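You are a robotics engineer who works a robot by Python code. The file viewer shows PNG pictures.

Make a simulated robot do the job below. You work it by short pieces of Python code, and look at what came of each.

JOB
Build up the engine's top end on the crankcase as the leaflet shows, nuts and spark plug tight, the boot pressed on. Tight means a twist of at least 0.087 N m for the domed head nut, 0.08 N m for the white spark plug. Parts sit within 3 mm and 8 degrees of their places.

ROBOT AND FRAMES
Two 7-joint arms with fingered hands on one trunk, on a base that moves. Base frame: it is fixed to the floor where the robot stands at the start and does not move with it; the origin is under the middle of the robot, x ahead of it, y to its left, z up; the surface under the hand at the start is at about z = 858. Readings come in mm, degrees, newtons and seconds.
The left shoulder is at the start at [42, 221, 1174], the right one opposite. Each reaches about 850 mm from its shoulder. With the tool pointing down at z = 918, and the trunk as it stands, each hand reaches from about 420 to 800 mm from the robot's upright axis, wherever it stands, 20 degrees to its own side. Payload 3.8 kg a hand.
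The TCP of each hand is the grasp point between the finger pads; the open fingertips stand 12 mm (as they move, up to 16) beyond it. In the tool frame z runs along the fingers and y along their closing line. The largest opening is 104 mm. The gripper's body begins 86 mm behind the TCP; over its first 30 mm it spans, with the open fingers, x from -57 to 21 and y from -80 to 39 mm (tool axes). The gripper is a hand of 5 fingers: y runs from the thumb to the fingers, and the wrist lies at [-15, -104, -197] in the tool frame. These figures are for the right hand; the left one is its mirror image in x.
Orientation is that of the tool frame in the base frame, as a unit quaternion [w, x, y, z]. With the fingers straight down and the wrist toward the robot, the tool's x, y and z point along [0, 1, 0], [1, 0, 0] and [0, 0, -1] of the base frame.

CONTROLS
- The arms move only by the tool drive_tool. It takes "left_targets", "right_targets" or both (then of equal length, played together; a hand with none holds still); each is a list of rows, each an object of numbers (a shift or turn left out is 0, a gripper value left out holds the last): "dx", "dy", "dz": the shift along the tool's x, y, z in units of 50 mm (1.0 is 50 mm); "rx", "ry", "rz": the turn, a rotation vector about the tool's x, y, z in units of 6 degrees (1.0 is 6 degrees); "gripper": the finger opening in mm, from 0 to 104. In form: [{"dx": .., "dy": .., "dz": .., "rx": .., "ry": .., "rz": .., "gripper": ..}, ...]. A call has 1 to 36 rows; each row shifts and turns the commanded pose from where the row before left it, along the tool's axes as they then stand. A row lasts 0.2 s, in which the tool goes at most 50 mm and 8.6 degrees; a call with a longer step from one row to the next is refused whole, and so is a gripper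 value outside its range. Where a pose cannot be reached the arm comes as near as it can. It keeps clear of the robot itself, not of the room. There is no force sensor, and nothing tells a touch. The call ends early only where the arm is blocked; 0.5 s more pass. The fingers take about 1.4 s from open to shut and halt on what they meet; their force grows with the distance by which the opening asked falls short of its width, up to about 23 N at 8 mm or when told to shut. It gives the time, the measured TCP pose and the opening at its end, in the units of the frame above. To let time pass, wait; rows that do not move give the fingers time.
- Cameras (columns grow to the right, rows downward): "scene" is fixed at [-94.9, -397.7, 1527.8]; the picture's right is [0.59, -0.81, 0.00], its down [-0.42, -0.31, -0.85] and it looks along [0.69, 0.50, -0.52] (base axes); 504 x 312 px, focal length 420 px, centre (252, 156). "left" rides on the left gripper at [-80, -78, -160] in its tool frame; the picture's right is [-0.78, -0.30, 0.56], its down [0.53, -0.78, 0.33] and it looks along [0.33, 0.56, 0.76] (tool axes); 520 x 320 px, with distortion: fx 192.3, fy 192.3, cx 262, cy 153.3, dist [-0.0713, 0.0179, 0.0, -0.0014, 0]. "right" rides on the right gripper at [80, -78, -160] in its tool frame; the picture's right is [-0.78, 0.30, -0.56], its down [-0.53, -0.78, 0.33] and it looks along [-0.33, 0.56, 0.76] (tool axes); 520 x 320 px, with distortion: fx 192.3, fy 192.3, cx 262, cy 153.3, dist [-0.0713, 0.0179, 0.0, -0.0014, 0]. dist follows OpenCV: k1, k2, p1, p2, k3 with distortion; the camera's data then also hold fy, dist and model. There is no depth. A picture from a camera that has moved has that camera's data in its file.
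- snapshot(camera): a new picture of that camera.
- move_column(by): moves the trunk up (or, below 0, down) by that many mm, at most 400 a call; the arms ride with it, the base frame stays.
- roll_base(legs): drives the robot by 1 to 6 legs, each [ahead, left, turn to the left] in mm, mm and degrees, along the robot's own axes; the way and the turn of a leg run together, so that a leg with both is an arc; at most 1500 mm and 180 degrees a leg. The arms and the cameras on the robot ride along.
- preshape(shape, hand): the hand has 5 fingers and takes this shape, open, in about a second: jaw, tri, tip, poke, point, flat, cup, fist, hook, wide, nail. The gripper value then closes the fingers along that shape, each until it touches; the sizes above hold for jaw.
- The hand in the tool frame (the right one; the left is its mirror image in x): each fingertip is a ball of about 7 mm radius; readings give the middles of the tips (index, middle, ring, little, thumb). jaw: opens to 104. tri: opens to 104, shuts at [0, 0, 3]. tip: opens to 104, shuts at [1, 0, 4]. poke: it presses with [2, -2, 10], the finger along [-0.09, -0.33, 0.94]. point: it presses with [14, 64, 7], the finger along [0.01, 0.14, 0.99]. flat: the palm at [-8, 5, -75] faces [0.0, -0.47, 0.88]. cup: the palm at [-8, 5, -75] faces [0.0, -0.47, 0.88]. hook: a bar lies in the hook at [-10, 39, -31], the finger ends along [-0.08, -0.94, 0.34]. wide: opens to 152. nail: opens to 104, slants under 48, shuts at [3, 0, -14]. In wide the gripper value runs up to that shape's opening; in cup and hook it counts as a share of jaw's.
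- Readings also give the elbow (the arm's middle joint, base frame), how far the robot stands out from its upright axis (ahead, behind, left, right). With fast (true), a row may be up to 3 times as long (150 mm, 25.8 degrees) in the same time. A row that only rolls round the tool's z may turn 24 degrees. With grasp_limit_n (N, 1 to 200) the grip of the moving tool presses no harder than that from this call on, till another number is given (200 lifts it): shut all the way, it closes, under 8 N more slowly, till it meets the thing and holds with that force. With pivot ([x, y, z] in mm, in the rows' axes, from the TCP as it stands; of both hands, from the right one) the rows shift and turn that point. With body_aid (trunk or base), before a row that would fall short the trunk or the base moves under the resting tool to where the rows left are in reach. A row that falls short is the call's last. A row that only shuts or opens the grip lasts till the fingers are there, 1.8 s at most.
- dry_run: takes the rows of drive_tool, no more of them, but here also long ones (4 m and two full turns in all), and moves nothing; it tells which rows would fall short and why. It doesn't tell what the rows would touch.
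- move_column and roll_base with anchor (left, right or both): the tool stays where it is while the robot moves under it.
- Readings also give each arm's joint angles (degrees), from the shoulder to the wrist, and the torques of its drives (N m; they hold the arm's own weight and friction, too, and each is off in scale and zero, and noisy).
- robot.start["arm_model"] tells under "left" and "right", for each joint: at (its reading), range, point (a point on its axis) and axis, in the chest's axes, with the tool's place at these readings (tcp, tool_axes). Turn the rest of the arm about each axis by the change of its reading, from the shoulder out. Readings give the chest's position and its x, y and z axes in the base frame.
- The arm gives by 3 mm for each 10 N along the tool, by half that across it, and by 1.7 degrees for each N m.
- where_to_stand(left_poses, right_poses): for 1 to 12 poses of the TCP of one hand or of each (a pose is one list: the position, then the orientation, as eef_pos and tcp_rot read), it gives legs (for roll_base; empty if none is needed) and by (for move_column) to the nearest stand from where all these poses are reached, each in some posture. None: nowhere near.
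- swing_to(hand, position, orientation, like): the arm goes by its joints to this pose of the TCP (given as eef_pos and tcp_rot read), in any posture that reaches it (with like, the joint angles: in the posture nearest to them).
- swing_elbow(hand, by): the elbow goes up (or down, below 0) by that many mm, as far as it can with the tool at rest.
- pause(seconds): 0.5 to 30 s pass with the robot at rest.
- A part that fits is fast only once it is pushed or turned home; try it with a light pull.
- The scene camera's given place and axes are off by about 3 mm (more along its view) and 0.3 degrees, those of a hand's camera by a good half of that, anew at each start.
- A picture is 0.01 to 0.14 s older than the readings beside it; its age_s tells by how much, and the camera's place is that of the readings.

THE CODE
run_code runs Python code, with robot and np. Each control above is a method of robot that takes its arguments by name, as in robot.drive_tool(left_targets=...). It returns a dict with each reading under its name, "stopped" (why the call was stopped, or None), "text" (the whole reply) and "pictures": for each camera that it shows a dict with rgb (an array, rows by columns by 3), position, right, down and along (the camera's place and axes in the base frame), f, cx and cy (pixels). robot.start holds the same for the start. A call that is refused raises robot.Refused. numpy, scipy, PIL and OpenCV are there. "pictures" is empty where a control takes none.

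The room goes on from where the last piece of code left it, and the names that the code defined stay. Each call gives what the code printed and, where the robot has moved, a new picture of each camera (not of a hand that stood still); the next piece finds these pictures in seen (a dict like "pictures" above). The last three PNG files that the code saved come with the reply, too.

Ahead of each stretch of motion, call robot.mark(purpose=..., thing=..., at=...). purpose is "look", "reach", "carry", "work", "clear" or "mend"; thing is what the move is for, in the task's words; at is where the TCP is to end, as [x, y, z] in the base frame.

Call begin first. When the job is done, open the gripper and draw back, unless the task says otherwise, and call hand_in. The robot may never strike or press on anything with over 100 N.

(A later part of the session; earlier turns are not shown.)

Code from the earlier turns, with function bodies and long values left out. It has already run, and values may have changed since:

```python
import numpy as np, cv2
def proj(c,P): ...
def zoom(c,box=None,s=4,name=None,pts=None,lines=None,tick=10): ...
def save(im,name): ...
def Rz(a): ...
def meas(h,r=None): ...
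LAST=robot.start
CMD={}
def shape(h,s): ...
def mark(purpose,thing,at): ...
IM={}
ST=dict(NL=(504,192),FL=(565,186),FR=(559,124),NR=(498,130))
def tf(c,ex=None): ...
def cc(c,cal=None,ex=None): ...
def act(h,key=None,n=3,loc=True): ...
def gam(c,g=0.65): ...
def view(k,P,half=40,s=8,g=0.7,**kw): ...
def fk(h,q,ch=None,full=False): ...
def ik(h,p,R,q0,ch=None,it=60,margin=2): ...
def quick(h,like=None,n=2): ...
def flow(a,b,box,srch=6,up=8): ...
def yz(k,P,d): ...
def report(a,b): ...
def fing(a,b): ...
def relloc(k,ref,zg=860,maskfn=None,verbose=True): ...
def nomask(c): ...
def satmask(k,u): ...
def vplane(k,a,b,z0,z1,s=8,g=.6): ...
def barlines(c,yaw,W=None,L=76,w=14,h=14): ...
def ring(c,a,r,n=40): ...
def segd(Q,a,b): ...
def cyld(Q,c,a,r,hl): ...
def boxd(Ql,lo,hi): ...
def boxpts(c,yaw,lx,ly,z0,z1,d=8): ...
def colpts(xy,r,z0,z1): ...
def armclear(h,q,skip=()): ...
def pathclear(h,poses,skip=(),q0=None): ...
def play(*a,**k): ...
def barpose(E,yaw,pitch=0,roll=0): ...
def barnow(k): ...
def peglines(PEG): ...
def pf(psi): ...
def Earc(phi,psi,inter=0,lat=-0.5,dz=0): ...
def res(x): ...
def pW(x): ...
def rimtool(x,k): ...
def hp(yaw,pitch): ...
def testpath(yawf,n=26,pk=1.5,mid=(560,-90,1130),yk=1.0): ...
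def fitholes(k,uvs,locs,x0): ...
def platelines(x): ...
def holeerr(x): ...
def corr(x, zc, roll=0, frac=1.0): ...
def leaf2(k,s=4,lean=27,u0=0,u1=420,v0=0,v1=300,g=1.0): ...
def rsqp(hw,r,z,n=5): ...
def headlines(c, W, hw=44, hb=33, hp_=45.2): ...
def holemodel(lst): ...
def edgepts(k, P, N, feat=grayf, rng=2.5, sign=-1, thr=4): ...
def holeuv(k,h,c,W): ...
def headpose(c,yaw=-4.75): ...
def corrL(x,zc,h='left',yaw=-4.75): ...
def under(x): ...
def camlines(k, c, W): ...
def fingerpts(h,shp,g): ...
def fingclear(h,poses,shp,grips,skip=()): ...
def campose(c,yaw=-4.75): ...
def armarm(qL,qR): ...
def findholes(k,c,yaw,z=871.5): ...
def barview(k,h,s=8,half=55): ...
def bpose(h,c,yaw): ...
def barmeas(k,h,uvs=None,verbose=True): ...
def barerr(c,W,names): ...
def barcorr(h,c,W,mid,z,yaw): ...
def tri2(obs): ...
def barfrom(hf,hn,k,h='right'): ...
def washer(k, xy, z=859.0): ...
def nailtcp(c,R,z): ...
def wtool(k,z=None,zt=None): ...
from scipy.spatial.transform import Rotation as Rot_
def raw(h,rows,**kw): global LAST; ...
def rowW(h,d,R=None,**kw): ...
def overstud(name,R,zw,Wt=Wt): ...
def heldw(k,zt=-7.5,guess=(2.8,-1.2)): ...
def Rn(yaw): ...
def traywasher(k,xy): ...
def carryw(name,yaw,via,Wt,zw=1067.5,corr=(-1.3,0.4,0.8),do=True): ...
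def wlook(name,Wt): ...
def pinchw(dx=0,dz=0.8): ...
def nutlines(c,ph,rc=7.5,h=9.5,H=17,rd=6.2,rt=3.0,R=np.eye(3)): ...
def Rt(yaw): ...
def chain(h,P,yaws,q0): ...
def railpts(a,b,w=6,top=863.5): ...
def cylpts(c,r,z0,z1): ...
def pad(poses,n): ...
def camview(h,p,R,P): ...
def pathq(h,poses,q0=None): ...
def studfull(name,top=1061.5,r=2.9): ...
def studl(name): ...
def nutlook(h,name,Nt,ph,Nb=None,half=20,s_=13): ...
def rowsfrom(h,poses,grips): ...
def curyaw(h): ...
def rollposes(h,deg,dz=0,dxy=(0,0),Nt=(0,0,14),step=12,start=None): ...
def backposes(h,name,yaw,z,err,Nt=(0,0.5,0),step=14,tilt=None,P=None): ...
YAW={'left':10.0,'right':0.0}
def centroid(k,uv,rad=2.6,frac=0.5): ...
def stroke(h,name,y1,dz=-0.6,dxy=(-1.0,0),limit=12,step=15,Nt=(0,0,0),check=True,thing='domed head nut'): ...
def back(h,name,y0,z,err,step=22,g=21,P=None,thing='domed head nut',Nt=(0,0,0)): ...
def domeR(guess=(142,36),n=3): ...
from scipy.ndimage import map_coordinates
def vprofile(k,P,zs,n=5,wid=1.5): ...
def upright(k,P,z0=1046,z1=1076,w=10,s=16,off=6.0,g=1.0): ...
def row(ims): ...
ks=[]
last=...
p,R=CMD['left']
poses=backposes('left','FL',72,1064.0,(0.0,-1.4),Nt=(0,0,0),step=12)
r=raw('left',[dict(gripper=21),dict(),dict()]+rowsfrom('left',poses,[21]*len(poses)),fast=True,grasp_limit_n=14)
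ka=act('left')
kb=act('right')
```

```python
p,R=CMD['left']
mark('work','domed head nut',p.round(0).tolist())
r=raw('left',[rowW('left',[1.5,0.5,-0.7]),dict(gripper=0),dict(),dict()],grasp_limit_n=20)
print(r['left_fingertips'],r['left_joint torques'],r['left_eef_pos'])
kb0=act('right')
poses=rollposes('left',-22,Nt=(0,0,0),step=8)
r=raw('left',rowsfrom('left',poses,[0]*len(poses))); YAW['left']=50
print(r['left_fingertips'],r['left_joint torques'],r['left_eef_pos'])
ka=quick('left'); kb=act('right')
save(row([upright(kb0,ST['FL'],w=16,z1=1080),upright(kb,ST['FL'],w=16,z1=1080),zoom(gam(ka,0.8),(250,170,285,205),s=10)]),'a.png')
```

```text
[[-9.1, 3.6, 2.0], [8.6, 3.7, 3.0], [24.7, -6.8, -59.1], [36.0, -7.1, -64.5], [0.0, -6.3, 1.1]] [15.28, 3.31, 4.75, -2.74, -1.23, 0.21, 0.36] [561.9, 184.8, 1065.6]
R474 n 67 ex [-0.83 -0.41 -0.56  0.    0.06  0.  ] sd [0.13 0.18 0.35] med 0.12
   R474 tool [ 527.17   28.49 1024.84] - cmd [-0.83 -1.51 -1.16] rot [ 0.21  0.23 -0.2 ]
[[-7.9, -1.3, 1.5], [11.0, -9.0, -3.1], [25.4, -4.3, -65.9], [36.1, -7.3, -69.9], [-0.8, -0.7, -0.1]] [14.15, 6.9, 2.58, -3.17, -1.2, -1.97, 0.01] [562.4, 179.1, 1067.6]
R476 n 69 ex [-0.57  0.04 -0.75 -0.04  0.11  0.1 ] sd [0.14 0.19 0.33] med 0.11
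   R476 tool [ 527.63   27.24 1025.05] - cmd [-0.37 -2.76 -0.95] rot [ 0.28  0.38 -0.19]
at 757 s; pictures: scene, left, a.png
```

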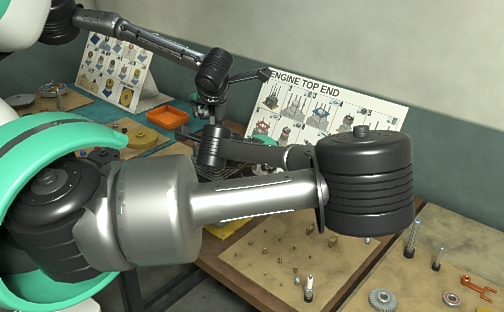

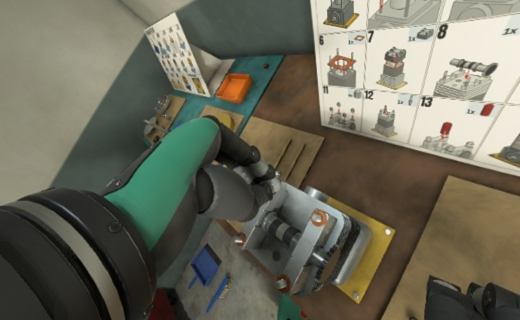

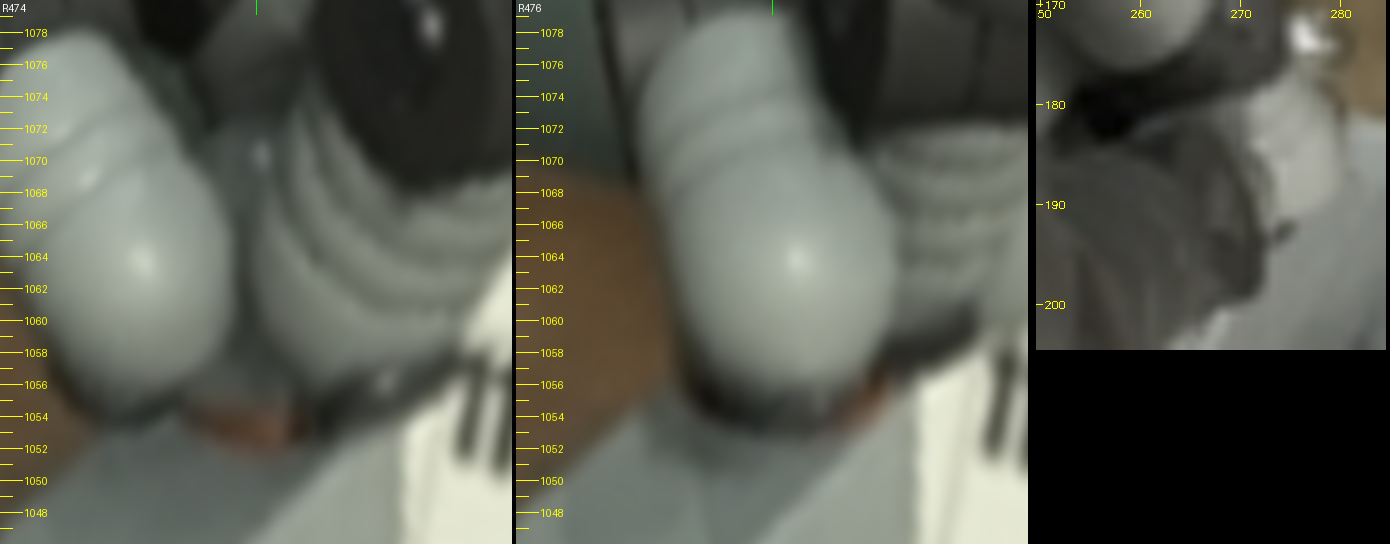

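```python
p,R=CMD['left']
mark('mend','domed head nut',[563,186,1087])
r=raw('left',[dict(gripper=24),dict(),dict()],grasp_limit_n=12)
poses=backposes('left','FL',66,1087.0,(0.0,-1.4),Nt=(0,0,0),step=6)
r=raw('left',rowsfrom('left',poses,[24]*len(poses))); YAW['left']=66
kb=act('right')
shape('left','tip')
print(LAST['left_fingertips'])
save(row([upright('R473',ST['FL']),upright(kb,ST['FL'])]),'a.png')
```

```text
R477 n 66 ex [-0.28  0.02 -0.31  0.02  0.08 -0.01] sd [0.14 0.18 0.34] med 0.11
   R477 tool [ 528.22   29.22 1024.79] - cmd [ 0.22 -0.78 -1.21] rot [ 0.17  0.38 -0.19]
left pos [ 562.9  185.8 1089. ] err [-0.56 -1.14  2.  ] rot err [-0.26 -0.35 -0.27] grip 96.2 tip q [ 112.    4. -111.   77.   85. -103.  133.]
   tips [[-0.7, 56.4, 2.8], [9.1, -3.7, -45.0], [25.4, -7.0, -55.9], [36.1, -8.2, -61.7], [0.5, -58.5, 1.7]]
t 761.2 stopped None
[[-0.7, 56.4, 2.8], [9.1, -3.7, -45.0], [25.4, -7.0, -55.9], [36.1, -8.2, -61.7], [0.5, -58.5, 1.7]]
at 762 s; pictures: scene, left, a.png
```

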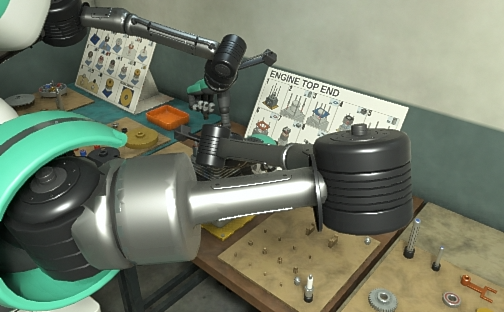

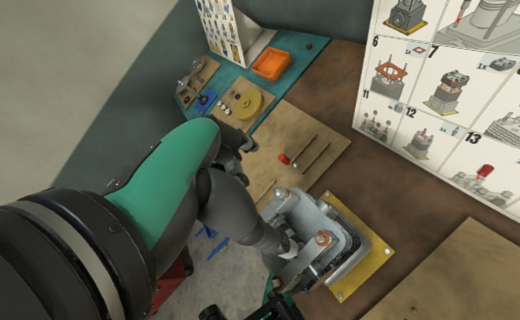

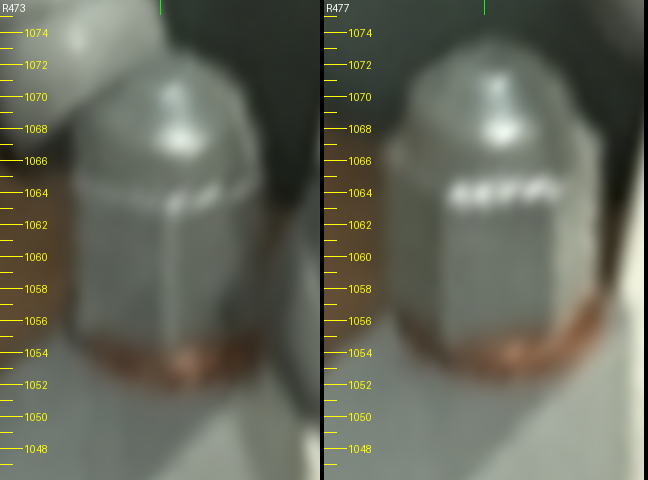

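```python
k,v=domeR((142,38))
poses=backposes('left','FL',33,1082.0,(0.0,-1.2),Nt=(0,0,0),step=8)
p1,R1=poses[-1]
poses+=[(p1-[0,0,dz],R1) for dz in (6,13,17.5)]
mark('mend','domed head nut',poses[-1][0].round(0).tolist())
r=raw('left',rowsfrom('left',poses,[22]*len(poses))); YAW['left']=33
print(r['left_fingertips'],r['left_joint torques'],r['left_eef_pos'],CMD['left'][0])
ka=act('left'); kb=act('right')
save(row([upright(kb,ST['FL'],w=22,z1=1080),view(ka,np.array([*ST['FL'],1060]),half=22,s=11,lines=nutlines(np.array([*ST['FL'],1053.5]),55,6.7,9.7,15.5))]),'a.png')
```

```text
R480 dome [141.45  38.25] rel v [-53.36 -53.36 -53.34]
[[-1.8, 17.0, 4.8], [9.1, -4.2, -46.8], [25.5, -7.2, -55.0], [36.1, -8.2, -61.7], [0.5, -18.3, 2.2]] [14.56, 1.5, 6.85, -1.99, -0.8, -0.31, 0.13] [562.3, 185.7, 1065.9] [ 563.46  186.74 1064.5 ]
L481 n 57 ex [ 0.61  0.47 -0.39  0.01  0.   -0.11] sd [0.18 0.2  0.22] med 0.16
   L481 tool [ 562.91  186.17 1065.51] - cmd [-0.55 -0.58  1.01] rot [ 0.03  0.03 -0.52]
R482 n 68 ex [-0.33  0.15 -0.28  0.02  0.07  0.01] sd [0.14 0.19 0.34] med 0.11
   R482 tool [ 528.17   29.25 1024.82] - cmd [ 0.17 -0.75 -1.18] rot [ 0.17  0.37 -0.18]
at 768 s; pictures: scene, left, a.png
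```

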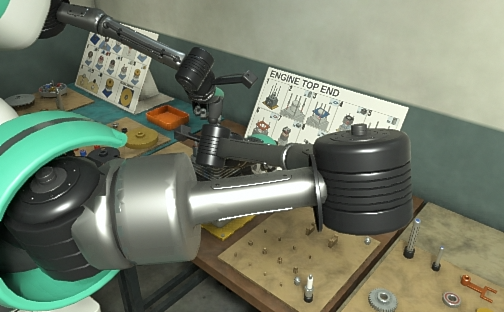

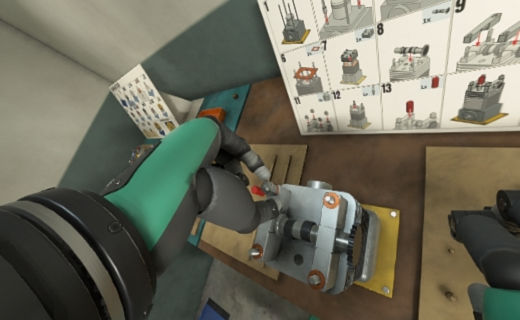

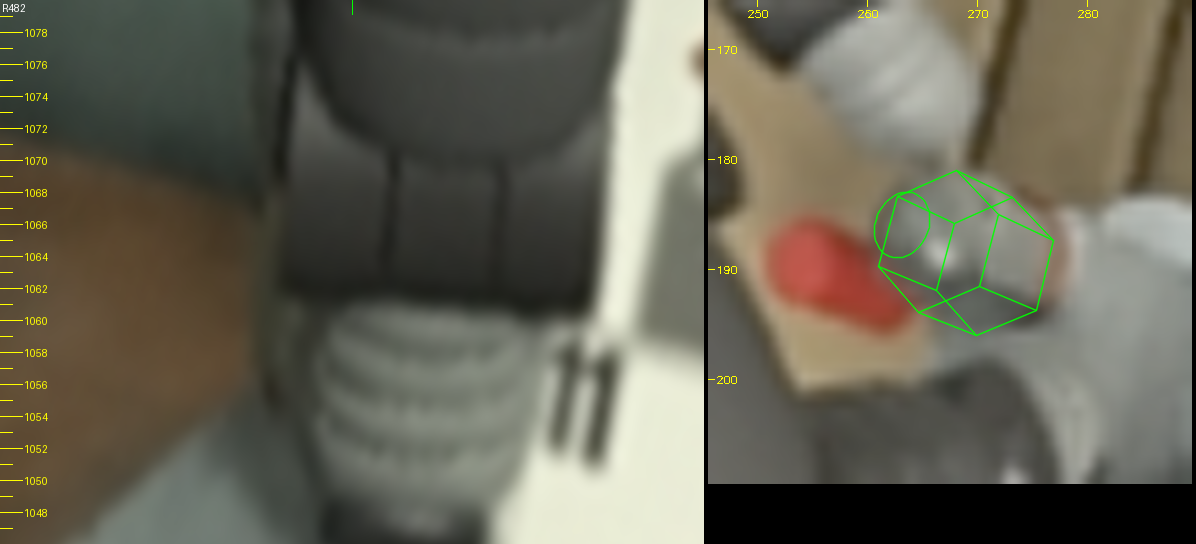

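```python
def tips(h): 
    t=LAST[h+'_fingertips']; return f"idx {t[0]} th {t[4]} w {LAST[h+'_gripper_width']} err {(np.array(LAST[h+'_eef_pos'])-CMD[h][0]).round(1)} tq {LAST[h+'_joint torques'][4:]}"
Ntip=np.array([-0.6,0,0])
mark('work','domed head nut',CMD['left'][0].round(0).tolist())
r=raw('left',[dict(gripper=0),dict(),dict()],grasp_limit_n=16); print(tips('left'))
poses=rollposes('left',-78,Nt=Ntip,dxy=(-0.3,0),step=8.4)
r=raw('left',rowsfrom('left',poses,[0]*len(poses))); YAW['left']=-45; print(tips('left'))
ka=act('left'); kb=act('right')
save(row([upright(kb,ST['FL'],w=22,z1=1080),view(ka,np.array([*ST['FL'],1060]),half=22,s=11)]),'a.png')
```

```text
idx [-1.2, 10.5, 3.1] th [-0.2, -11.2, 2.5] w 7.3 err [-1.  -0.6  1.2] tq [-0.72, -0.17, 0.12]
idx [-3.5, 2.9, 1.8] th [-3.9, -4.0, 0.8] w 6.5 err [-4.3 -7.2  1. ] tq [-1.76, 0.05, -0.3]
L483 n 67 ex [ 0.99  1.09 -0.03  0.04 -0.1  -0.02] sd [0.19 0.14 0.24] med 0.10
   L483 tool [ 560.59  180.59 1065.47] - cmd [-3.32 -6.07  0.97] rot [-0.32 -0.28 -0.48]
R484 n 68 ex [-0.29 -0.73  0.79 -0.06  0.05  0.03] sd [0.14 0.18 0.34] med 0.12
   R484 tool [ 527.11   27.57 1025.09] - cmd [-0.89 -2.43 -0.91] rot [ 0.23  0.3  -0.21]
at 772 s; pictures: scene, left, a.png
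```

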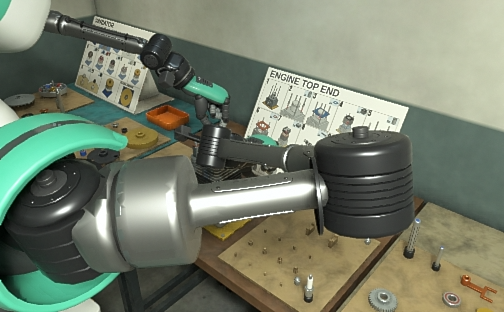

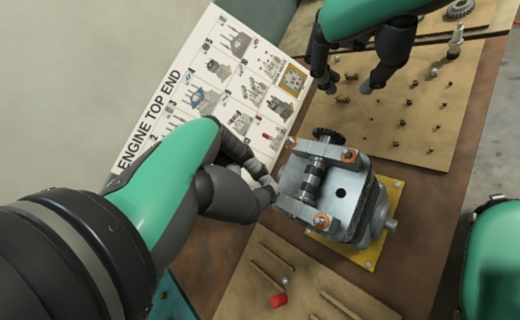

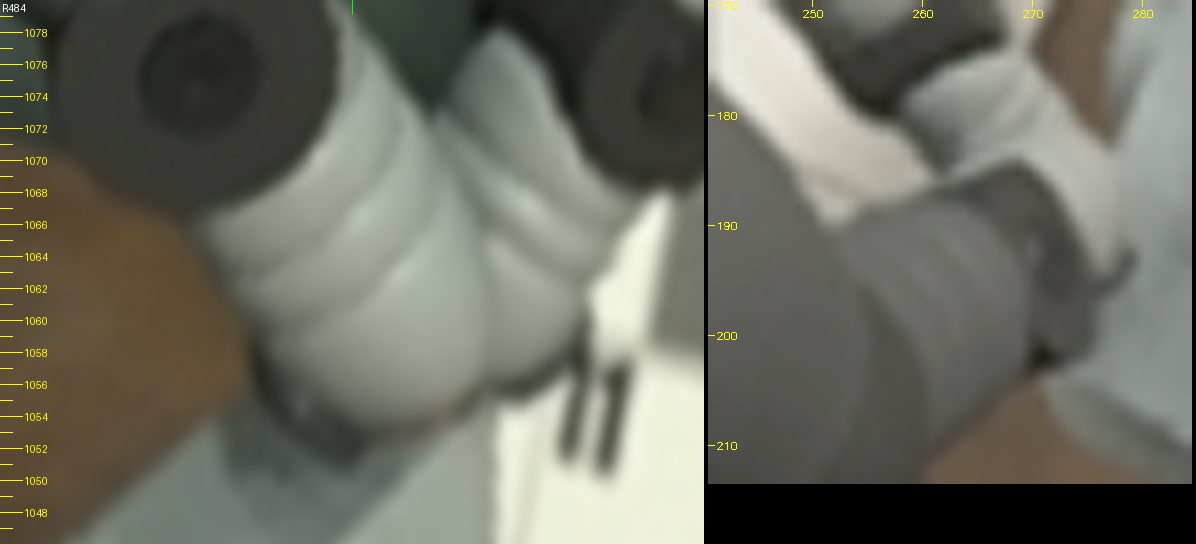

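```python
tq0=np.array(LAST['left_joint torques']); q0=np.array(LAST['left_joint angles']); tp0=LAST['left_fingertips']
mark('mend','domed head nut',CMD['left'][0].round(0).tolist())
r=raw('left',[dict(gripper=24),dict(),dict()],grasp_limit_n=12); print(tips('left'))
tq1=np.array(LAST['left_joint torques']); print(tq0,tq1)
def jac(h,q):
    J=np.zeros((6,7)); p0,R0=fk(h,q)[:2]
    for i in range(7):
        q2=q.copy(); q2[i]+=0.05; p1,R1=fk(h,q2)[:2]
        J[:3,i]=(p1-p0)/1000/np.radians(0.05); J[3:,i]=Rot_.from_matrix(R1@R0.T).as_rotvec()/np.radians(0.05)
    return J
J=jac('left',q0); w=np.array([1/1.0,1/0.8,1/0.6,1/0.5,1/0.15,1/0.15,1/0.1])
F=np.linalg.lstsq((J[:3].T)*w[:,None],(tq0-tq1)*w,rcond=None)[0]; print('force by hand',F,CMD['left'][1].T@F,'res',(tq0-tq1-J[:3].T@F).round(2))
ka=act('left'); kb=act('right'); k,v=domeR((142,38))
save(row([upright('R477',ST['FL']),upright(kb,ST['FL']),view(ka,np.array([*ST['FL'],1060]),half=22,s=11)]),'a.png')
```

```text
idx [-0.3, 18.8, 3.8] th [0.4, -19.7, 3.6] w 23.0 err [ 0.8 -0.7  0.3] tq [-0.26, 0.77, 0.12]
[15.41  4.75  7.62 -5.71 -1.76  0.05 -0.3 ] [14.26  0.04  8.32 -1.37 -0.26  0.77  0.12]
force by hand [6.91 6.99 1.21] [ 9.83  0.01 -1.21] res [-0.76  0.55  0.27  0.24 -0.02  0.03 -0.08]
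L485 n 67 ex [ 0.05  0.33  0.24  0.   -0.05 -0.03] sd [0.2  0.14 0.25] med 0.09
   L485 tool [ 564.75  186.33 1065.04] - cmd [ 0.83 -0.33  0.54] rot [-0.17 -0.25 -0.07]
R486 n 65 ex [ 0.07 -0.19  0.3   0.06  0.08  0.04] sd [0.14 0.19 0.34] med 0.11
   R486 tool [ 528.27   29.41 1024.7 ] - cmd [ 0.27 -0.59 -1.3 ] rot [ 0.16  0.36 -0.19]
R489 dome [141.52  38.8 ] rel v [-52.78 -52.77 -52.81]
at 774 s; pictures: scene, left, a.png
```

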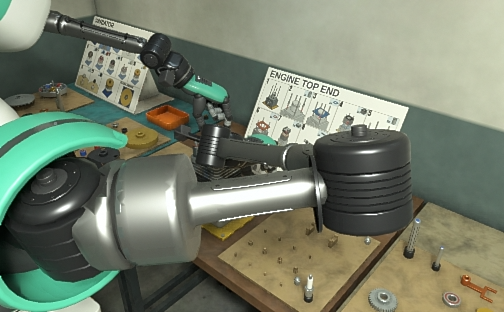

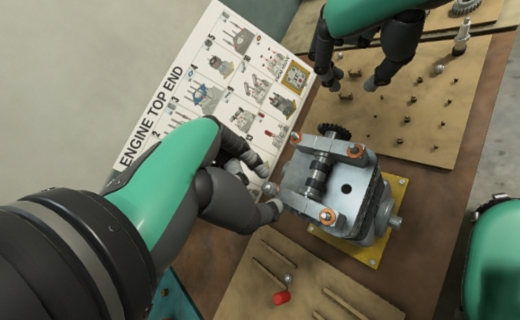

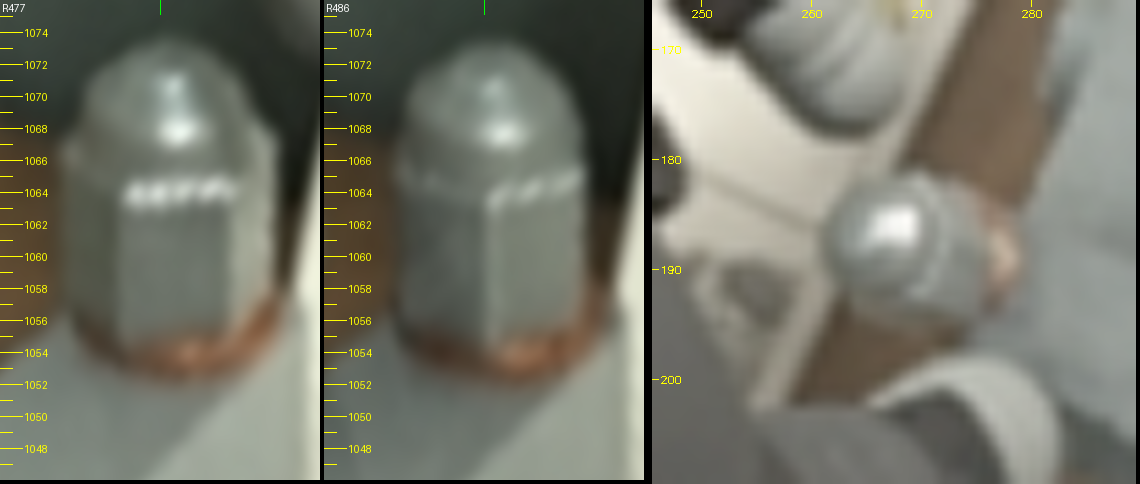

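```python
def force(h,tq,tqfree,q):
    J=jac(h,np.array(q)); w=np.array([1/1.0,1/0.8,1/0.6,1/0.5,1/0.15,1/0.15,1/0.1])
    F=np.linalg.lstsq((J[:3].T)*w[:,None],(np.array(tq)-np.array(tqfree))*w,rcond=None)[0]
    return CMD[h][1].T@F
mark('work','domed head nut',(CMD['left'][0]+[23,-16,0]).round(0).tolist())
r=raw('left',[rowW('left',np.array([0.707,0.707,0])*4.6+np.array([0.707,-0.707,0])*3+[0,0,-0.7])],grasp_limit_n=200); print(tips('left'))
tqf=LAST['left_joint torques']; ka0=act('left')
ey=np.array([0.707,-0.707,0])
r=raw('left',[rowW('left',ey*8),rowW('left',ey*9),rowW('left',ey*7.5)]); print(tips('left'))
print('F tool',force('left',LAST['left_joint torques'],tqf,LAST['left_joint angles']))
ka=quick('left'); kb=quick('right')
save(row([view(ka0,np.array([*ST['FL'],1060]),half=22,s=11),view(ka,np.array([*ST['FL'],1060]),half=22,s=11),view(kb,np.array([*ST['FL'],1060]),half=18,s=9)]),'a.png')
```

```text
idx [-0.3, 18.8, 3.8] th [0.4, -19.7, 3.6] w 23.0 err [-0.4 -1.2  1.7] tq [-0.26, 0.8, 0.11]
L490 n 67 ex [ 1.53  0.41 -0.55 -0.08 -0.01 -0.1 ] sd [0.22 0.15 0.24] med 0.09
   L490 tool [ 570.43  187.01 1064.95] - cmd [ 1.15 -0.78  1.15] rot [-0.15 -0.23 -0.04]
idx [-0.3, 18.8, 3.8] th [3.4, -21.2, 3.0] w 24.3 err [ 1.2 -0.9  2.2] tq [0.33, 1.18, 0.4]
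F tool [-3.55  0.16 -0.42]
at 775 s; pictures: scene, left, a.png
```

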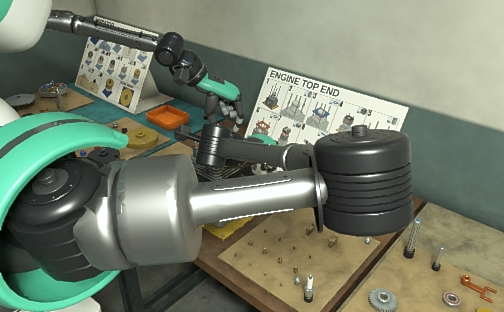

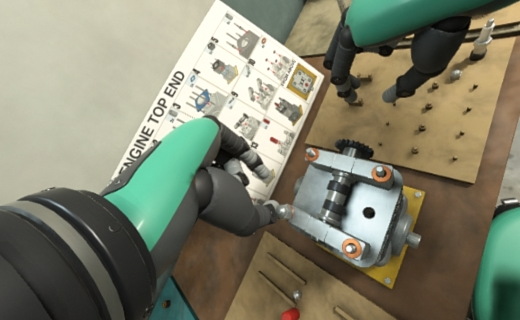

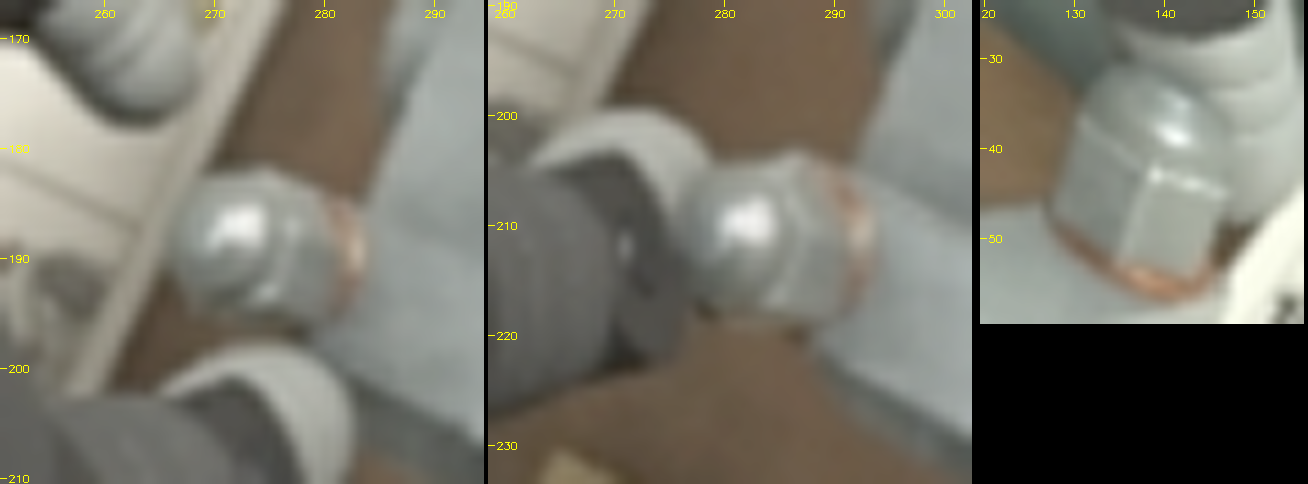

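```python
kb=act('right')
save(row([upright(k,ST['FL'],s=20,z0=1050,z1=1074,w=8,g=0.9) for k in ('R469','R473','R486',kb)]),'a.png')
def hprofile(k,P,z0,z1,w=9,off=6.0):
    c=cc(k); C=np.array(IM[k]['position']); P=np.array(P[:2]); d=C[:2]-P; d/=np.linalg.norm(d); t=np.array([-d[1],d[0]])
    S,Z=np.meshgrid(np.arange(-w,w,0.25),np.linspace(z0,z1,9))
    uv=proj(c,np.stack([P[0]+off*d[0]+t[0]*S,P[1]+off*d[1]+t[1]*S,Z],-1).reshape(-1,3))
    return S[0],map_coordinates(IM[k]['rgb'].astype(float).mean(2),[uv[:,1],uv[:,0]],order=3).reshape(S.shape).mean(0)
for k in ('R469','R473','R486',kb):
    S,g=hprofile(k,ST['FL'],1056.5,1061.5); d=np.gradient(g)
    m=(S>-3.5)&(S<3); m2=(S<-4)
    print(k,'corner',S[m][np.argmax(d[m])],'left edge',S[m2][np.argmax(np.abs(d[m2]))])
```

```text
R493 n 61 ex [ 0.58 -0.23 -0.37  0.07  0.01  0.04] sd [0.13 0.16 0.34] med 0.12
   R493 tool [ 529.18   29.27 1023.83] - cmd [ 1.18 -0.73 -2.17] rot [ 0.17  0.32 -0.19]
R469 corner 0.25 left edge -5.0
R473 corner 0.0 left edge -5.25
R486 corner 0.0 left edge -5.0
R493 corner 0.25 left edge -5.25
at 775 s; pictures: a.png
```

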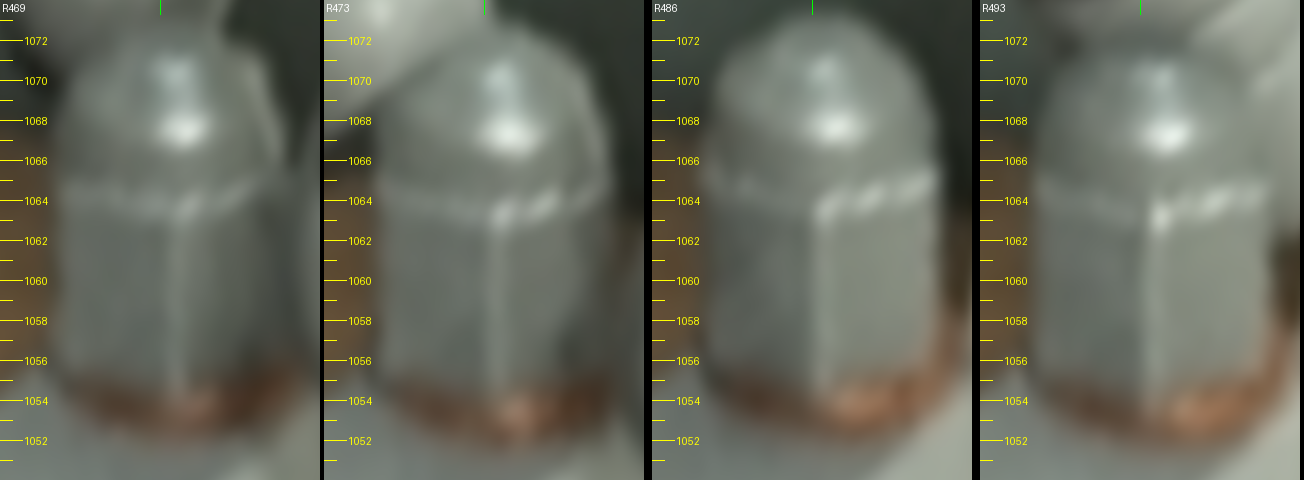

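```python
def toolpt(h,P,x,y,z,R=None):
    R=CMD[h][1] if R is None else R
    ex=R[:,0].copy(); ex[2]=0; ex/=np.linalg.norm(ex); ey=R[:,1].copy(); ey[2]=0; ey/=np.linalg.norm(ey)
    return np.array([P[0],P[1],z])+x*ex+y*ey
def ballrel(h,P,i=4):
    p,R=meas(h); b=p+R@np.array(LAST[h+'_fingertips'][i]); d=b-np.array([P[0],P[1],0]); 
    ex=toolpt(h,(0,0),1,0,0); ey=toolpt(h,(0,0),0,1,0); return np.array([d@ex,d@ey,b[2]]).round(1)
R=CMD['left'][1]; P=ST['FL']; e0=np.array([0.4,-0.9,0])
mark('work','domed head nut',toolpt('left',P,4,40,1064).round(0).tolist())
wps=[(15,26),(16,14),(12,2),(3.8,1.5)]
poses=[(toolpt('left',P,x,y,1063.5)-e0,R) for x,y in wps]
r=raw('left',rowsfrom('left',poses,[None]*4)); print(tips('left'),ballrel('left',P)); tqf=LAST['left_joint torques']
poses=[(toolpt('left',P,3.8,y,1063.5)-e0,R) for y in (12,27,40)]
r=raw('left',rowsfrom('left',poses,[None]*3))
for i in range(3):
    print(LAST['time_s'],tips('left'),'ball',ballrel('left',P),'F',force('left',LAST['left_joint torques'],tqf,LAST['left_joint angles']).round(1))
    if ballrel('left',P)[1]>0: break
    LAST=robot.pause(seconds=0.5)
ka=quick('left'); kb=act('right')
save(row([view(ka,np.array([*ST['FL'],1060]),half=22,s=11),upright(kb,ST['FL'],s=16,z0=1046,z1=1080,w=18)]),'a.png')
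```

```text
idx [-0.3, 18.8, 3.8] th [0.7, -19.1, 2.9] w 22.2 err [ 0.3 -1.9  1.8] tq [-0.13, 0.68, 0.1] [   3.8  -16.8 1061.2]
778.2 idx [-0.3, 18.8, 3.8] th [0.7, -19.1, 2.9] w 23.6 err [ 0.5 -2.3  1.1] tq [-0.21, 0.87, 0.06] ball [   3.6   22.2 1060.6] F [ 0.8  0.3 -0.7]
R495 n 58 ex [ 0.82  0.48 -0.61  0.01  0.03  0.  ] sd [0.13 0.16 0.34] med 0.10
   R495 tool [ 528.82   28.88 1023.99] - cmd [ 0.82 -1.12 -2.01] rot [ 0.21  0.31 -0.17]
at 778 s; pictures: scene, left, a.png
```

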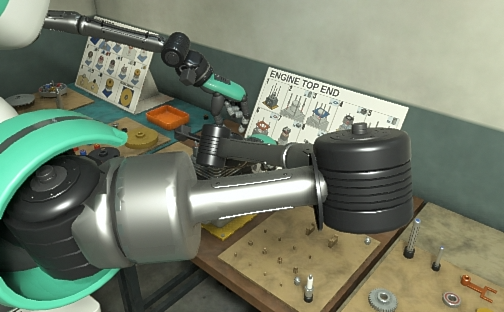

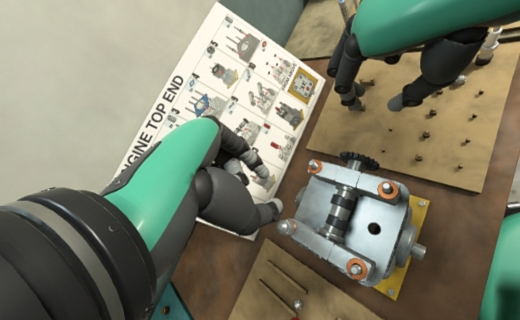

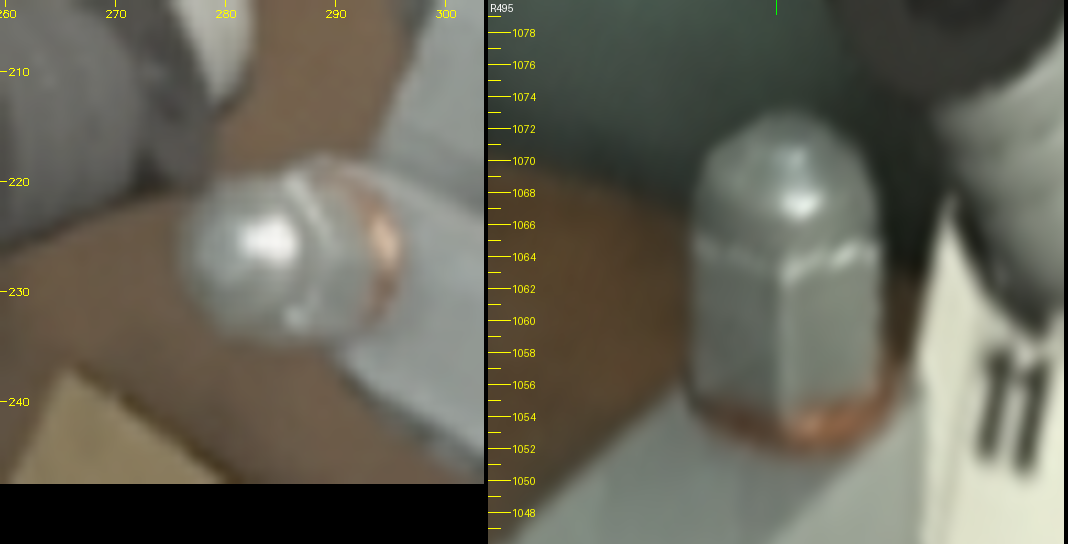

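```python
P=ST['FL']; e0=np.array([0.4,-1.6,0]); R0_=CMD['left'][1]
mark('work','domed head nut',toolpt('left',P,0,30,1064,Rt(-68)).round(0).tolist())
poses=[(toolpt('left',P,x,y,1063.5,Rt(yw))-e0,Rt(yw)) for x,y,yw in ((15,36,-50),(18,20,-57),(14,4,-63),(5,1,-68),(0,2.5,-68))]
r=raw('left',rowsfrom('left',poses,[None]*5)); YAW['left']=-68; print(tips('left'),ballrel('left',P)); tqf=LAST['left_joint torques']
ka0=act('left'); pk,Rk=tf(ka0)[:2]; b=pk+Rk@np.array(LAST['left_fingertips'][4]); xoff=(b-np.array([*P,0]))@toolpt('left',(0,0),1,0,0); print('ball x by picture',xoff)
R=CMD['left'][1]; xs=-xoff*0.7
poses=[(toolpt('left',P,xs,y,1063.5)-e0,R) for y in (10,20,28)]
r=raw('left',rowsfrom('left',poses,[None]*3))
print(LAST['time_s'],tips('left'),'ball',ballrel('left',P),'F',force('left',LAST['left_joint torques'],tqf,LAST['left_joint angles']).round(1))
ka=quick('left'); kb=quick('right')
save(row([view(ka0,np.array([*ST['FL'],1060]),half=22,s=10),view(ka,np.array([*ST['FL'],1060]),half=22,s=10),upright(kb,ST['FL'],s=12,z0=1046,z1=1080,w=18)]),'a.png')
```

```text
idx [-0.3, 18.8, 3.8] th [0.7, -19.1, 2.9] w 23.6 err [-0.4 -1.4  0.4] tq [0.09, 0.86, 0.15] [   0.   -16.9 1059.9]
L496 n 46 ex [ 1.46 -0.21  0.71  0.03 -0.08 -0.13] sd [0.19 0.16 0.24] med 0.13
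   L496 tool [ 565.06  183.19 1064.61] - cmd [ 1.07 -1.63  1.11] rot [-0.05 -0.63 -0.  ]
ball x by picture 1.3451849947503407
781.2 idx [-0.3, 18.8, 3.8] th [-0.2, -33.4, 4.6] w 29.3 err [-2.6  1.5  3. ] tq [0.19, 2.26, 0.09] ball [  -2.7   -9.1 1060.1] F [1.5 8.8 4.2]
at 782 s; pictures: scene, left, a.png
```

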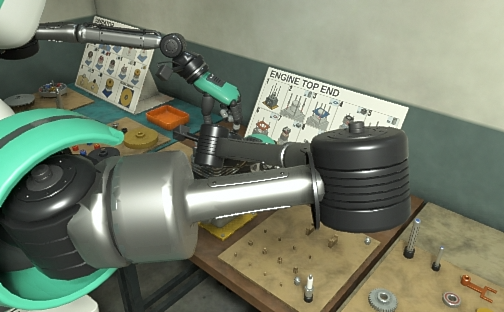

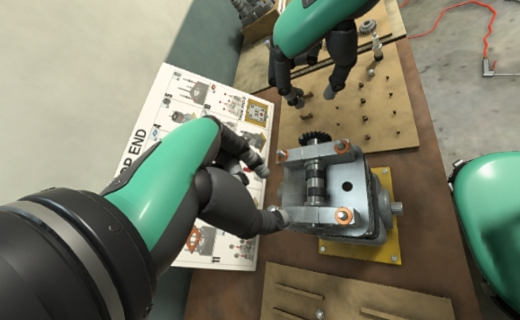

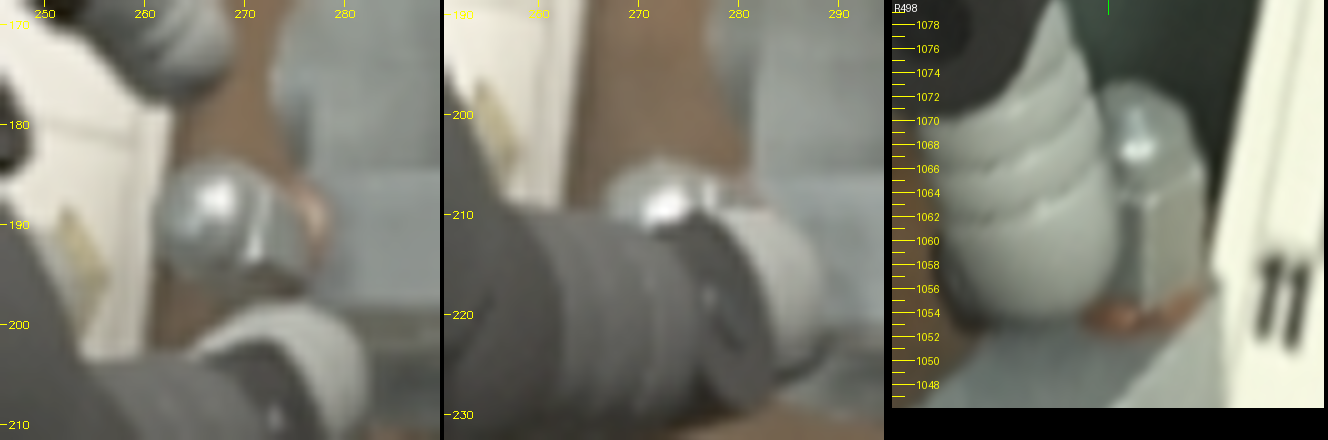

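```python
mark('work','domed head nut',CMD['left'][0].round(0).tolist())
ex_=toolpt('left',(0,0),1,0,0); ey_=toolpt('left',(0,0),0,1,0)
r=raw('left',[rowW('left',ex_*3.0),dict(gripper=0),dict()],grasp_limit_n=200)
print(LAST['time_s'],tips('left'),'ball',ballrel('left',P),'F',force('left',LAST['left_joint torques'],tqf,LAST['left_joint angles']).round(1))
ka=quick('left'); kb=act('right')
save(row([view(ka,np.array([*ST['FL'],1060]),half=22,s=10),upright(kb,ST['FL'],s=12,z0=1046,z1=1080,w=18)]),'a.png')
```

```text
783.6 idx [-3.6, -7.3, -1.2] th [-5.3, -16.2, 2.9] w 2.5 err [-2.5 -4.2  2.2] tq [-0.6, 0.42, -0.16] ball [  -6.8   13.3 1061.8] F [ 3.5 -4.2 -0.7]
R500 n 58 ex [ 0.75  0.61  0.33 -0.01  0.07  0.04] sd [0.15 0.19 0.34] med 0.10
   R500 tool [ 528.45   28.51 1025.23] - cmd [ 0.45 -1.49 -0.77] rot [ 0.18  0.45 -0.26]
at 784 s; pictures: scene, left, a.png
```

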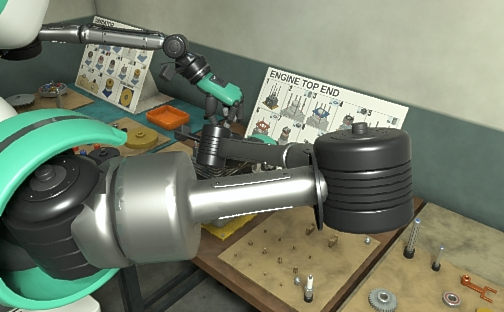

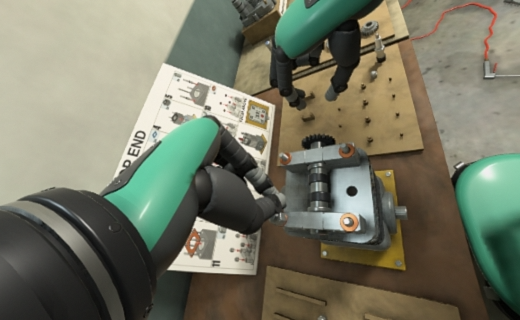

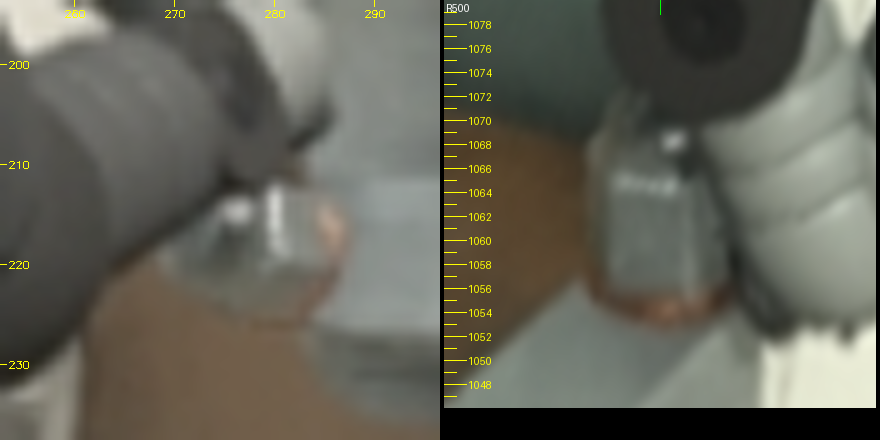

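```python
p,R=CMD['left']; P=ST['FL']
mark('mend','domed head nut',[563,186,1065])
poses=[(p+ey_*3+[0,0,8],R),(p+ey_*2+[0,0,20],R)]
n=9
for i in range(1,n+1):
    u=i/n; yw=-68+75*u
    c=(1-min(1,u*1.4))*(p[:2]+ey_[:2]*2)+min(1,u*1.4)*(P-[0.4,-1.0])
    poses.append((np.array([*c,1085.]),Rt(yw)))
p1,R1=poses[-1]
poses+=[(p1-[0,0,dz],R1) for dz in (7,15,20.5)]
r=raw('left',rowsfrom('left',poses,[None,None]+[23]*(len(poses)-2)),grasp_limit_n=8); YAW['left']=7; print(tips('left'))
ka=act('left'); k,v=domeR((142,38))
save(row([view(ka,np.array([*ST['FL'],1060]),half=22,s=11,lines=nutlines(np.array([*ST['FL'],1053.5]),37,6.7,9.7,15.5)),view(ka,np.array([*ST['FL'],1060]),half=22,s=11)]),'a.png')
```

```text
idx [-0.4, 17.9, 4.2] th [0.1, -18.6, 2.9] w 22.2 err [-0.1 -2.2  1.6] tq [-0.67, -0.01, 0.03]
L501 n 80 ex [ 0.12  1.11 -0.23 -0.04 -0.14 -0.07] sd [0.18 0.19 0.26] med 0.10
   L501 tool [ 563.12  185.41 1065.87] - cmd [ 0.06 -1.13  1.37] rot [-0.26 -0.25 -0.23]
R504 dome [138.54  35.53] rel v [-56.02 -56.02 -56.04]
at 787 s; pictures: scene, left, a.png
```

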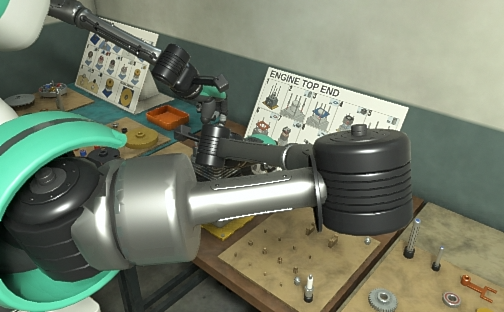

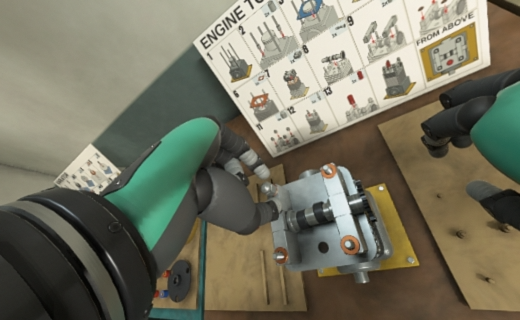

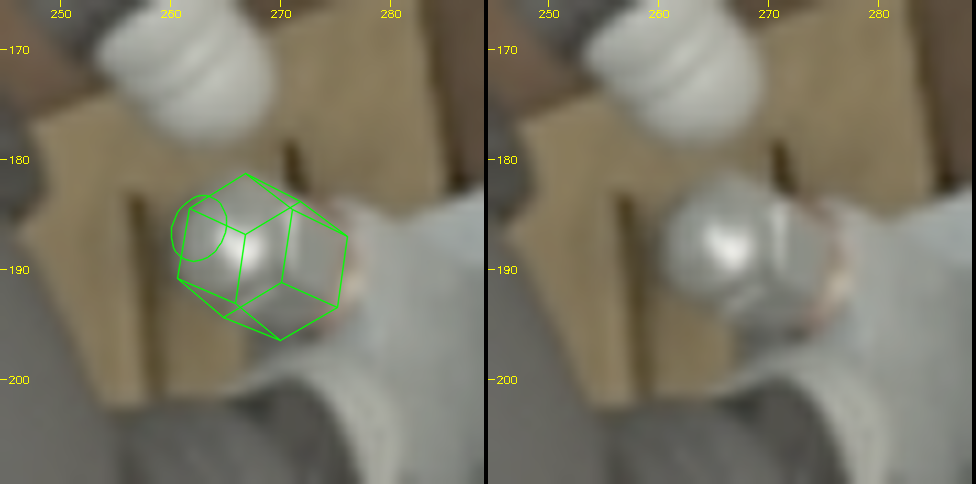

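```python
r=stroke('left','FL',-143,dz=0,dxy=(-1.0,-0.6),limit=8,step=18); print(tips('left'))
r=raw('left',[dict(gripper=23),dict()]); print(tips('left'))
kb=act('right'); k,v=domeR((142,38)); ka=quick('left')
save(row([upright('R495',ST['FL']),upright(kb,ST['FL']),view(ka,np.array([*ST['FL'],1060]),half=22,s=11)]),'a.png')
```

```text
stroke end err [-3.4  0.8  1.4] q [  92.    6.  -89.   36.  127. -104. -108.] tips [[-2.0, 3.1, 3.2], [7.8, -2.2, -59.3]] [-5.6, -5.9, 0.7] tq [0.92, 1.45, -0.28] t 790.9
idx [-2.0, 3.1, 3.2] th [-5.6, -5.9, 0.7] w 5.1 err [-3.4  0.8  1.4] tq [0.92, 1.45, -0.28]
idx [-0.2, 18.7, 4.0] th [-0.2, -20.3, 2.5] w 23.0 err [-0.3 -1.2  0.2] tq [0.71, -0.18, 0.12]
R505 n 59 ex [ 0.84  0.28  0.66 -0.02 -0.04  0.06] sd [0.14 0.17 0.34] med 0.10
   R505 tool [ 528.54   29.18 1024.56] - cmd [ 0.54 -0.82 -1.44] rot [ 0.17  0.35 -0.21]
R508 dome [145.25  40.15] rel v [-51.48 -51.51 -51.5 ]
at 793 s; pictures: scene, left, a.png
```

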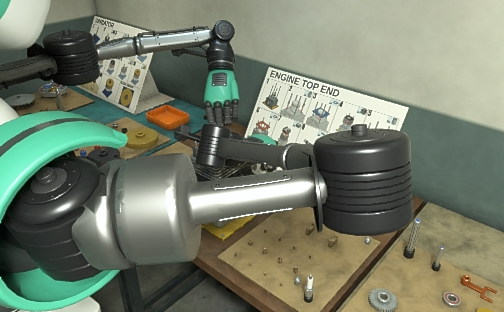

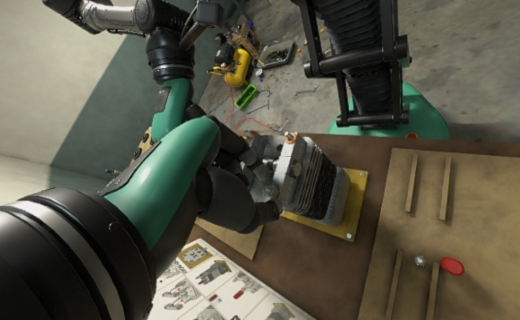

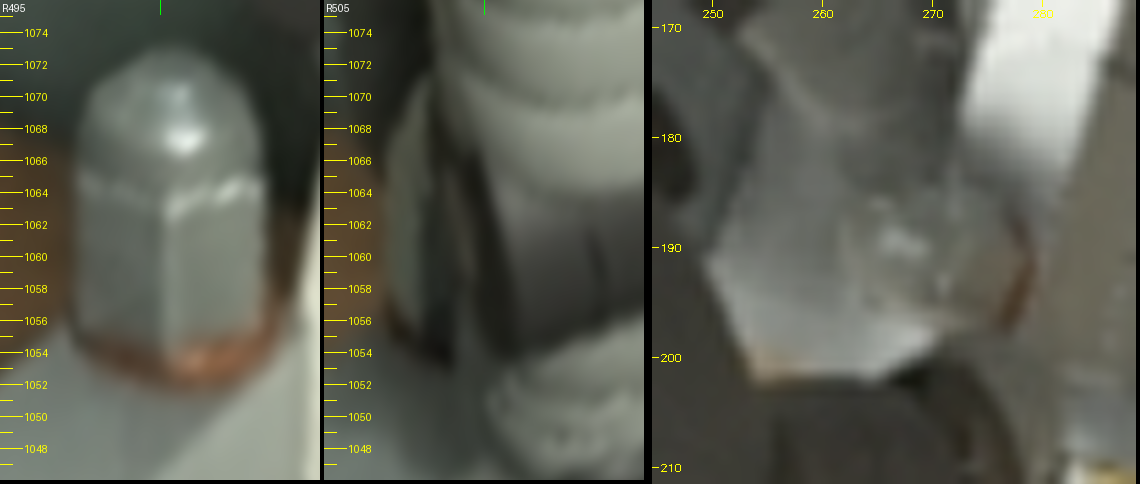

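```python
def shake(h,a,pitch=10,roll=0):
    a_=np.radians(a); pt=np.radians(pitch)
    z=np.array([-np.cos(a_)*np.cos(pt),-np.sin(a_)*np.cos(pt),-np.sin(pt)])
    up=np.array([0,0,1.])-z*z[2]; up/=np.linalg.norm(up)
    x=up if h=='right' else -up
    return np.c_[x,np.cross(z,x),z]@Rz(roll)
PC=np.array([0,0,3.3])
qL=np.array(LAST['left_joint angles']); qR=np.array(LAST['right_joint angles'])
q0=np.array([70,30,-66,106,37,-93,66.])
for name,az in (('FL',range(130,30,-15)),('NL',range(190,60,-15))):
    q=q0.copy()
    for a in az:
        R=shake('left',a); p=np.array([*ST[name],1060.3])-R@PC
        q,e=ik('left',p,R,q)
        try: fc=fingclear('left',[(p,R)],'tip',[22],skip=('studs','barL'))
        except Exception as ex: fc=str(ex)[:30]
        print(name,a,q.round(0),round(e,1),armclear('left',q)[0],fc,armarm(q,qR))
print(fingerpts('left','tip',22).round(0)[::3].tolist())
```

```text
FL 130 [ 19.  34. -46. 122. -28. -48. 146.] 0.0 (33.0, 'body', 'head') [(-5, 'studs')] 98
FL 115 [ 25.  45. -47. 119. -13. -30. 144.] 0.0 (46.4, 'body', 'head') [(6, 'studs')] 111
FL 100 [ 39.  53. -59. 111.   3.  -9. 139.] 0.0 (63.2, 'body', 'head') [(7, 'camshaft')] 112
FL 85 [ 65.  55. -85. 100.  12.  13. 141.] 0.0 (81.9, 'body', 'head') [(7, 'camshaft')] 112
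FL 70 [ 78.  48. -99.  84.   8.  35. 150.] 0.0 (78.7, 'body', 'head') [(7, 'camshaft')] 112
FL 55 [  81.   37. -102.   65.    4.   58.  154.] 0.0 (76.8, 'body', 'head') [(7, 'camshaft')] 112
FL 40 [  80.   20. -103.   36.    1.   84.  155.] 0.0 (76.1, 'body', 'head') [(8, 'studs')] 111
NL 190 [  19.   -6.  -57.   98.  -78. -110.  154.] 0.0 (62.9, 'body', 'head') [(8, 'studs')] -6
NL 175 [ 16.   5. -59. 111. -70. -99. 151.] 0.0 (81.6, 'body', 'head') [(8, 'studs')] 13
NL 160 [ 13.  16. -57. 122. -60. -86. 150.] 0.0 (78.5, 'body', 'head') [(8, 'studs')] 43
NL 145 [ 13.  29. -54. 130. -48. -72. 151.] 0.0 (76.6, 'body', 'head') [(8, 'studs')] 78
NL 130 [ 14.  42. -50. 133. -35. -55. 153.] 0.0 (76.0, 'body', 'head') [(8, 'studs')] 104
NL 115 [ 18.  53. -48. 130. -24. -34. 154.] 0.0 (76.7, 'body', 'head') [(9, 'studs')] 114
NL 100 [ 28.  60. -53. 124. -12. -13. 152.] 0.0 (78.7, 'body', 'head') [(8, 'studs')] 115
NL 85 [ 49.  63. -71. 114.  -5.   8. 152.] 0.0 (81.6, 'body', 'head') [(8, 'studs')] 115
NL 70 [ 64.  58. -84. 101.  -7.  29. 157.] 0.0 (68.4, 'body', 'head') [(9, 'studs')] 114
[[-1.0, 18.0, 4.0, 7.0], [-1.0, 28.0, -10.0, 8.0], [-1.0, 34.0, -20.0, 8.0], [-0.0, 40.0, -38.0, 9.0], [1.0, 34.0, -62.0, 10.0], [27.0, -7.0, -58.0, 7.0], [27.0, 2.0, -42.0, 8.0], [27.0, 10.0, -36.0, 9.0], [27.0, 25.0, -36.0, 10.0], [27.0, 26.0, -60.0, 10.0], [42.0, -7.0, -58.0, 7.0], [42.0, 2.0, -42.0, 8.0], [42.0, 10.0, -36.0, 9.0], [42.0, 25.0, -36.0, 10.0], [42.0, 26.0, -60.0, 10.0], [10.0, -7.0, -58.0, 7.0], [10.0, 2.0, -42.0, 8.0], [10.0, 10.0, -36.0, 9.0], [10.0, 25.0, -36.0, 10.0], [10.0, 26.0, -60.0, 10.0], [-0.0, -19.0, 3.0, 8.0], [-0.0, -27.0, -12.0, 9.0], [-0.0, -31.0, -23.0, 10.0], [-0.0, -37.0, -42.0, 13.0], [2.0, -36.0, -66.0, 14.0]]
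at 793 s; pictures: none, as the robot has not moved
```

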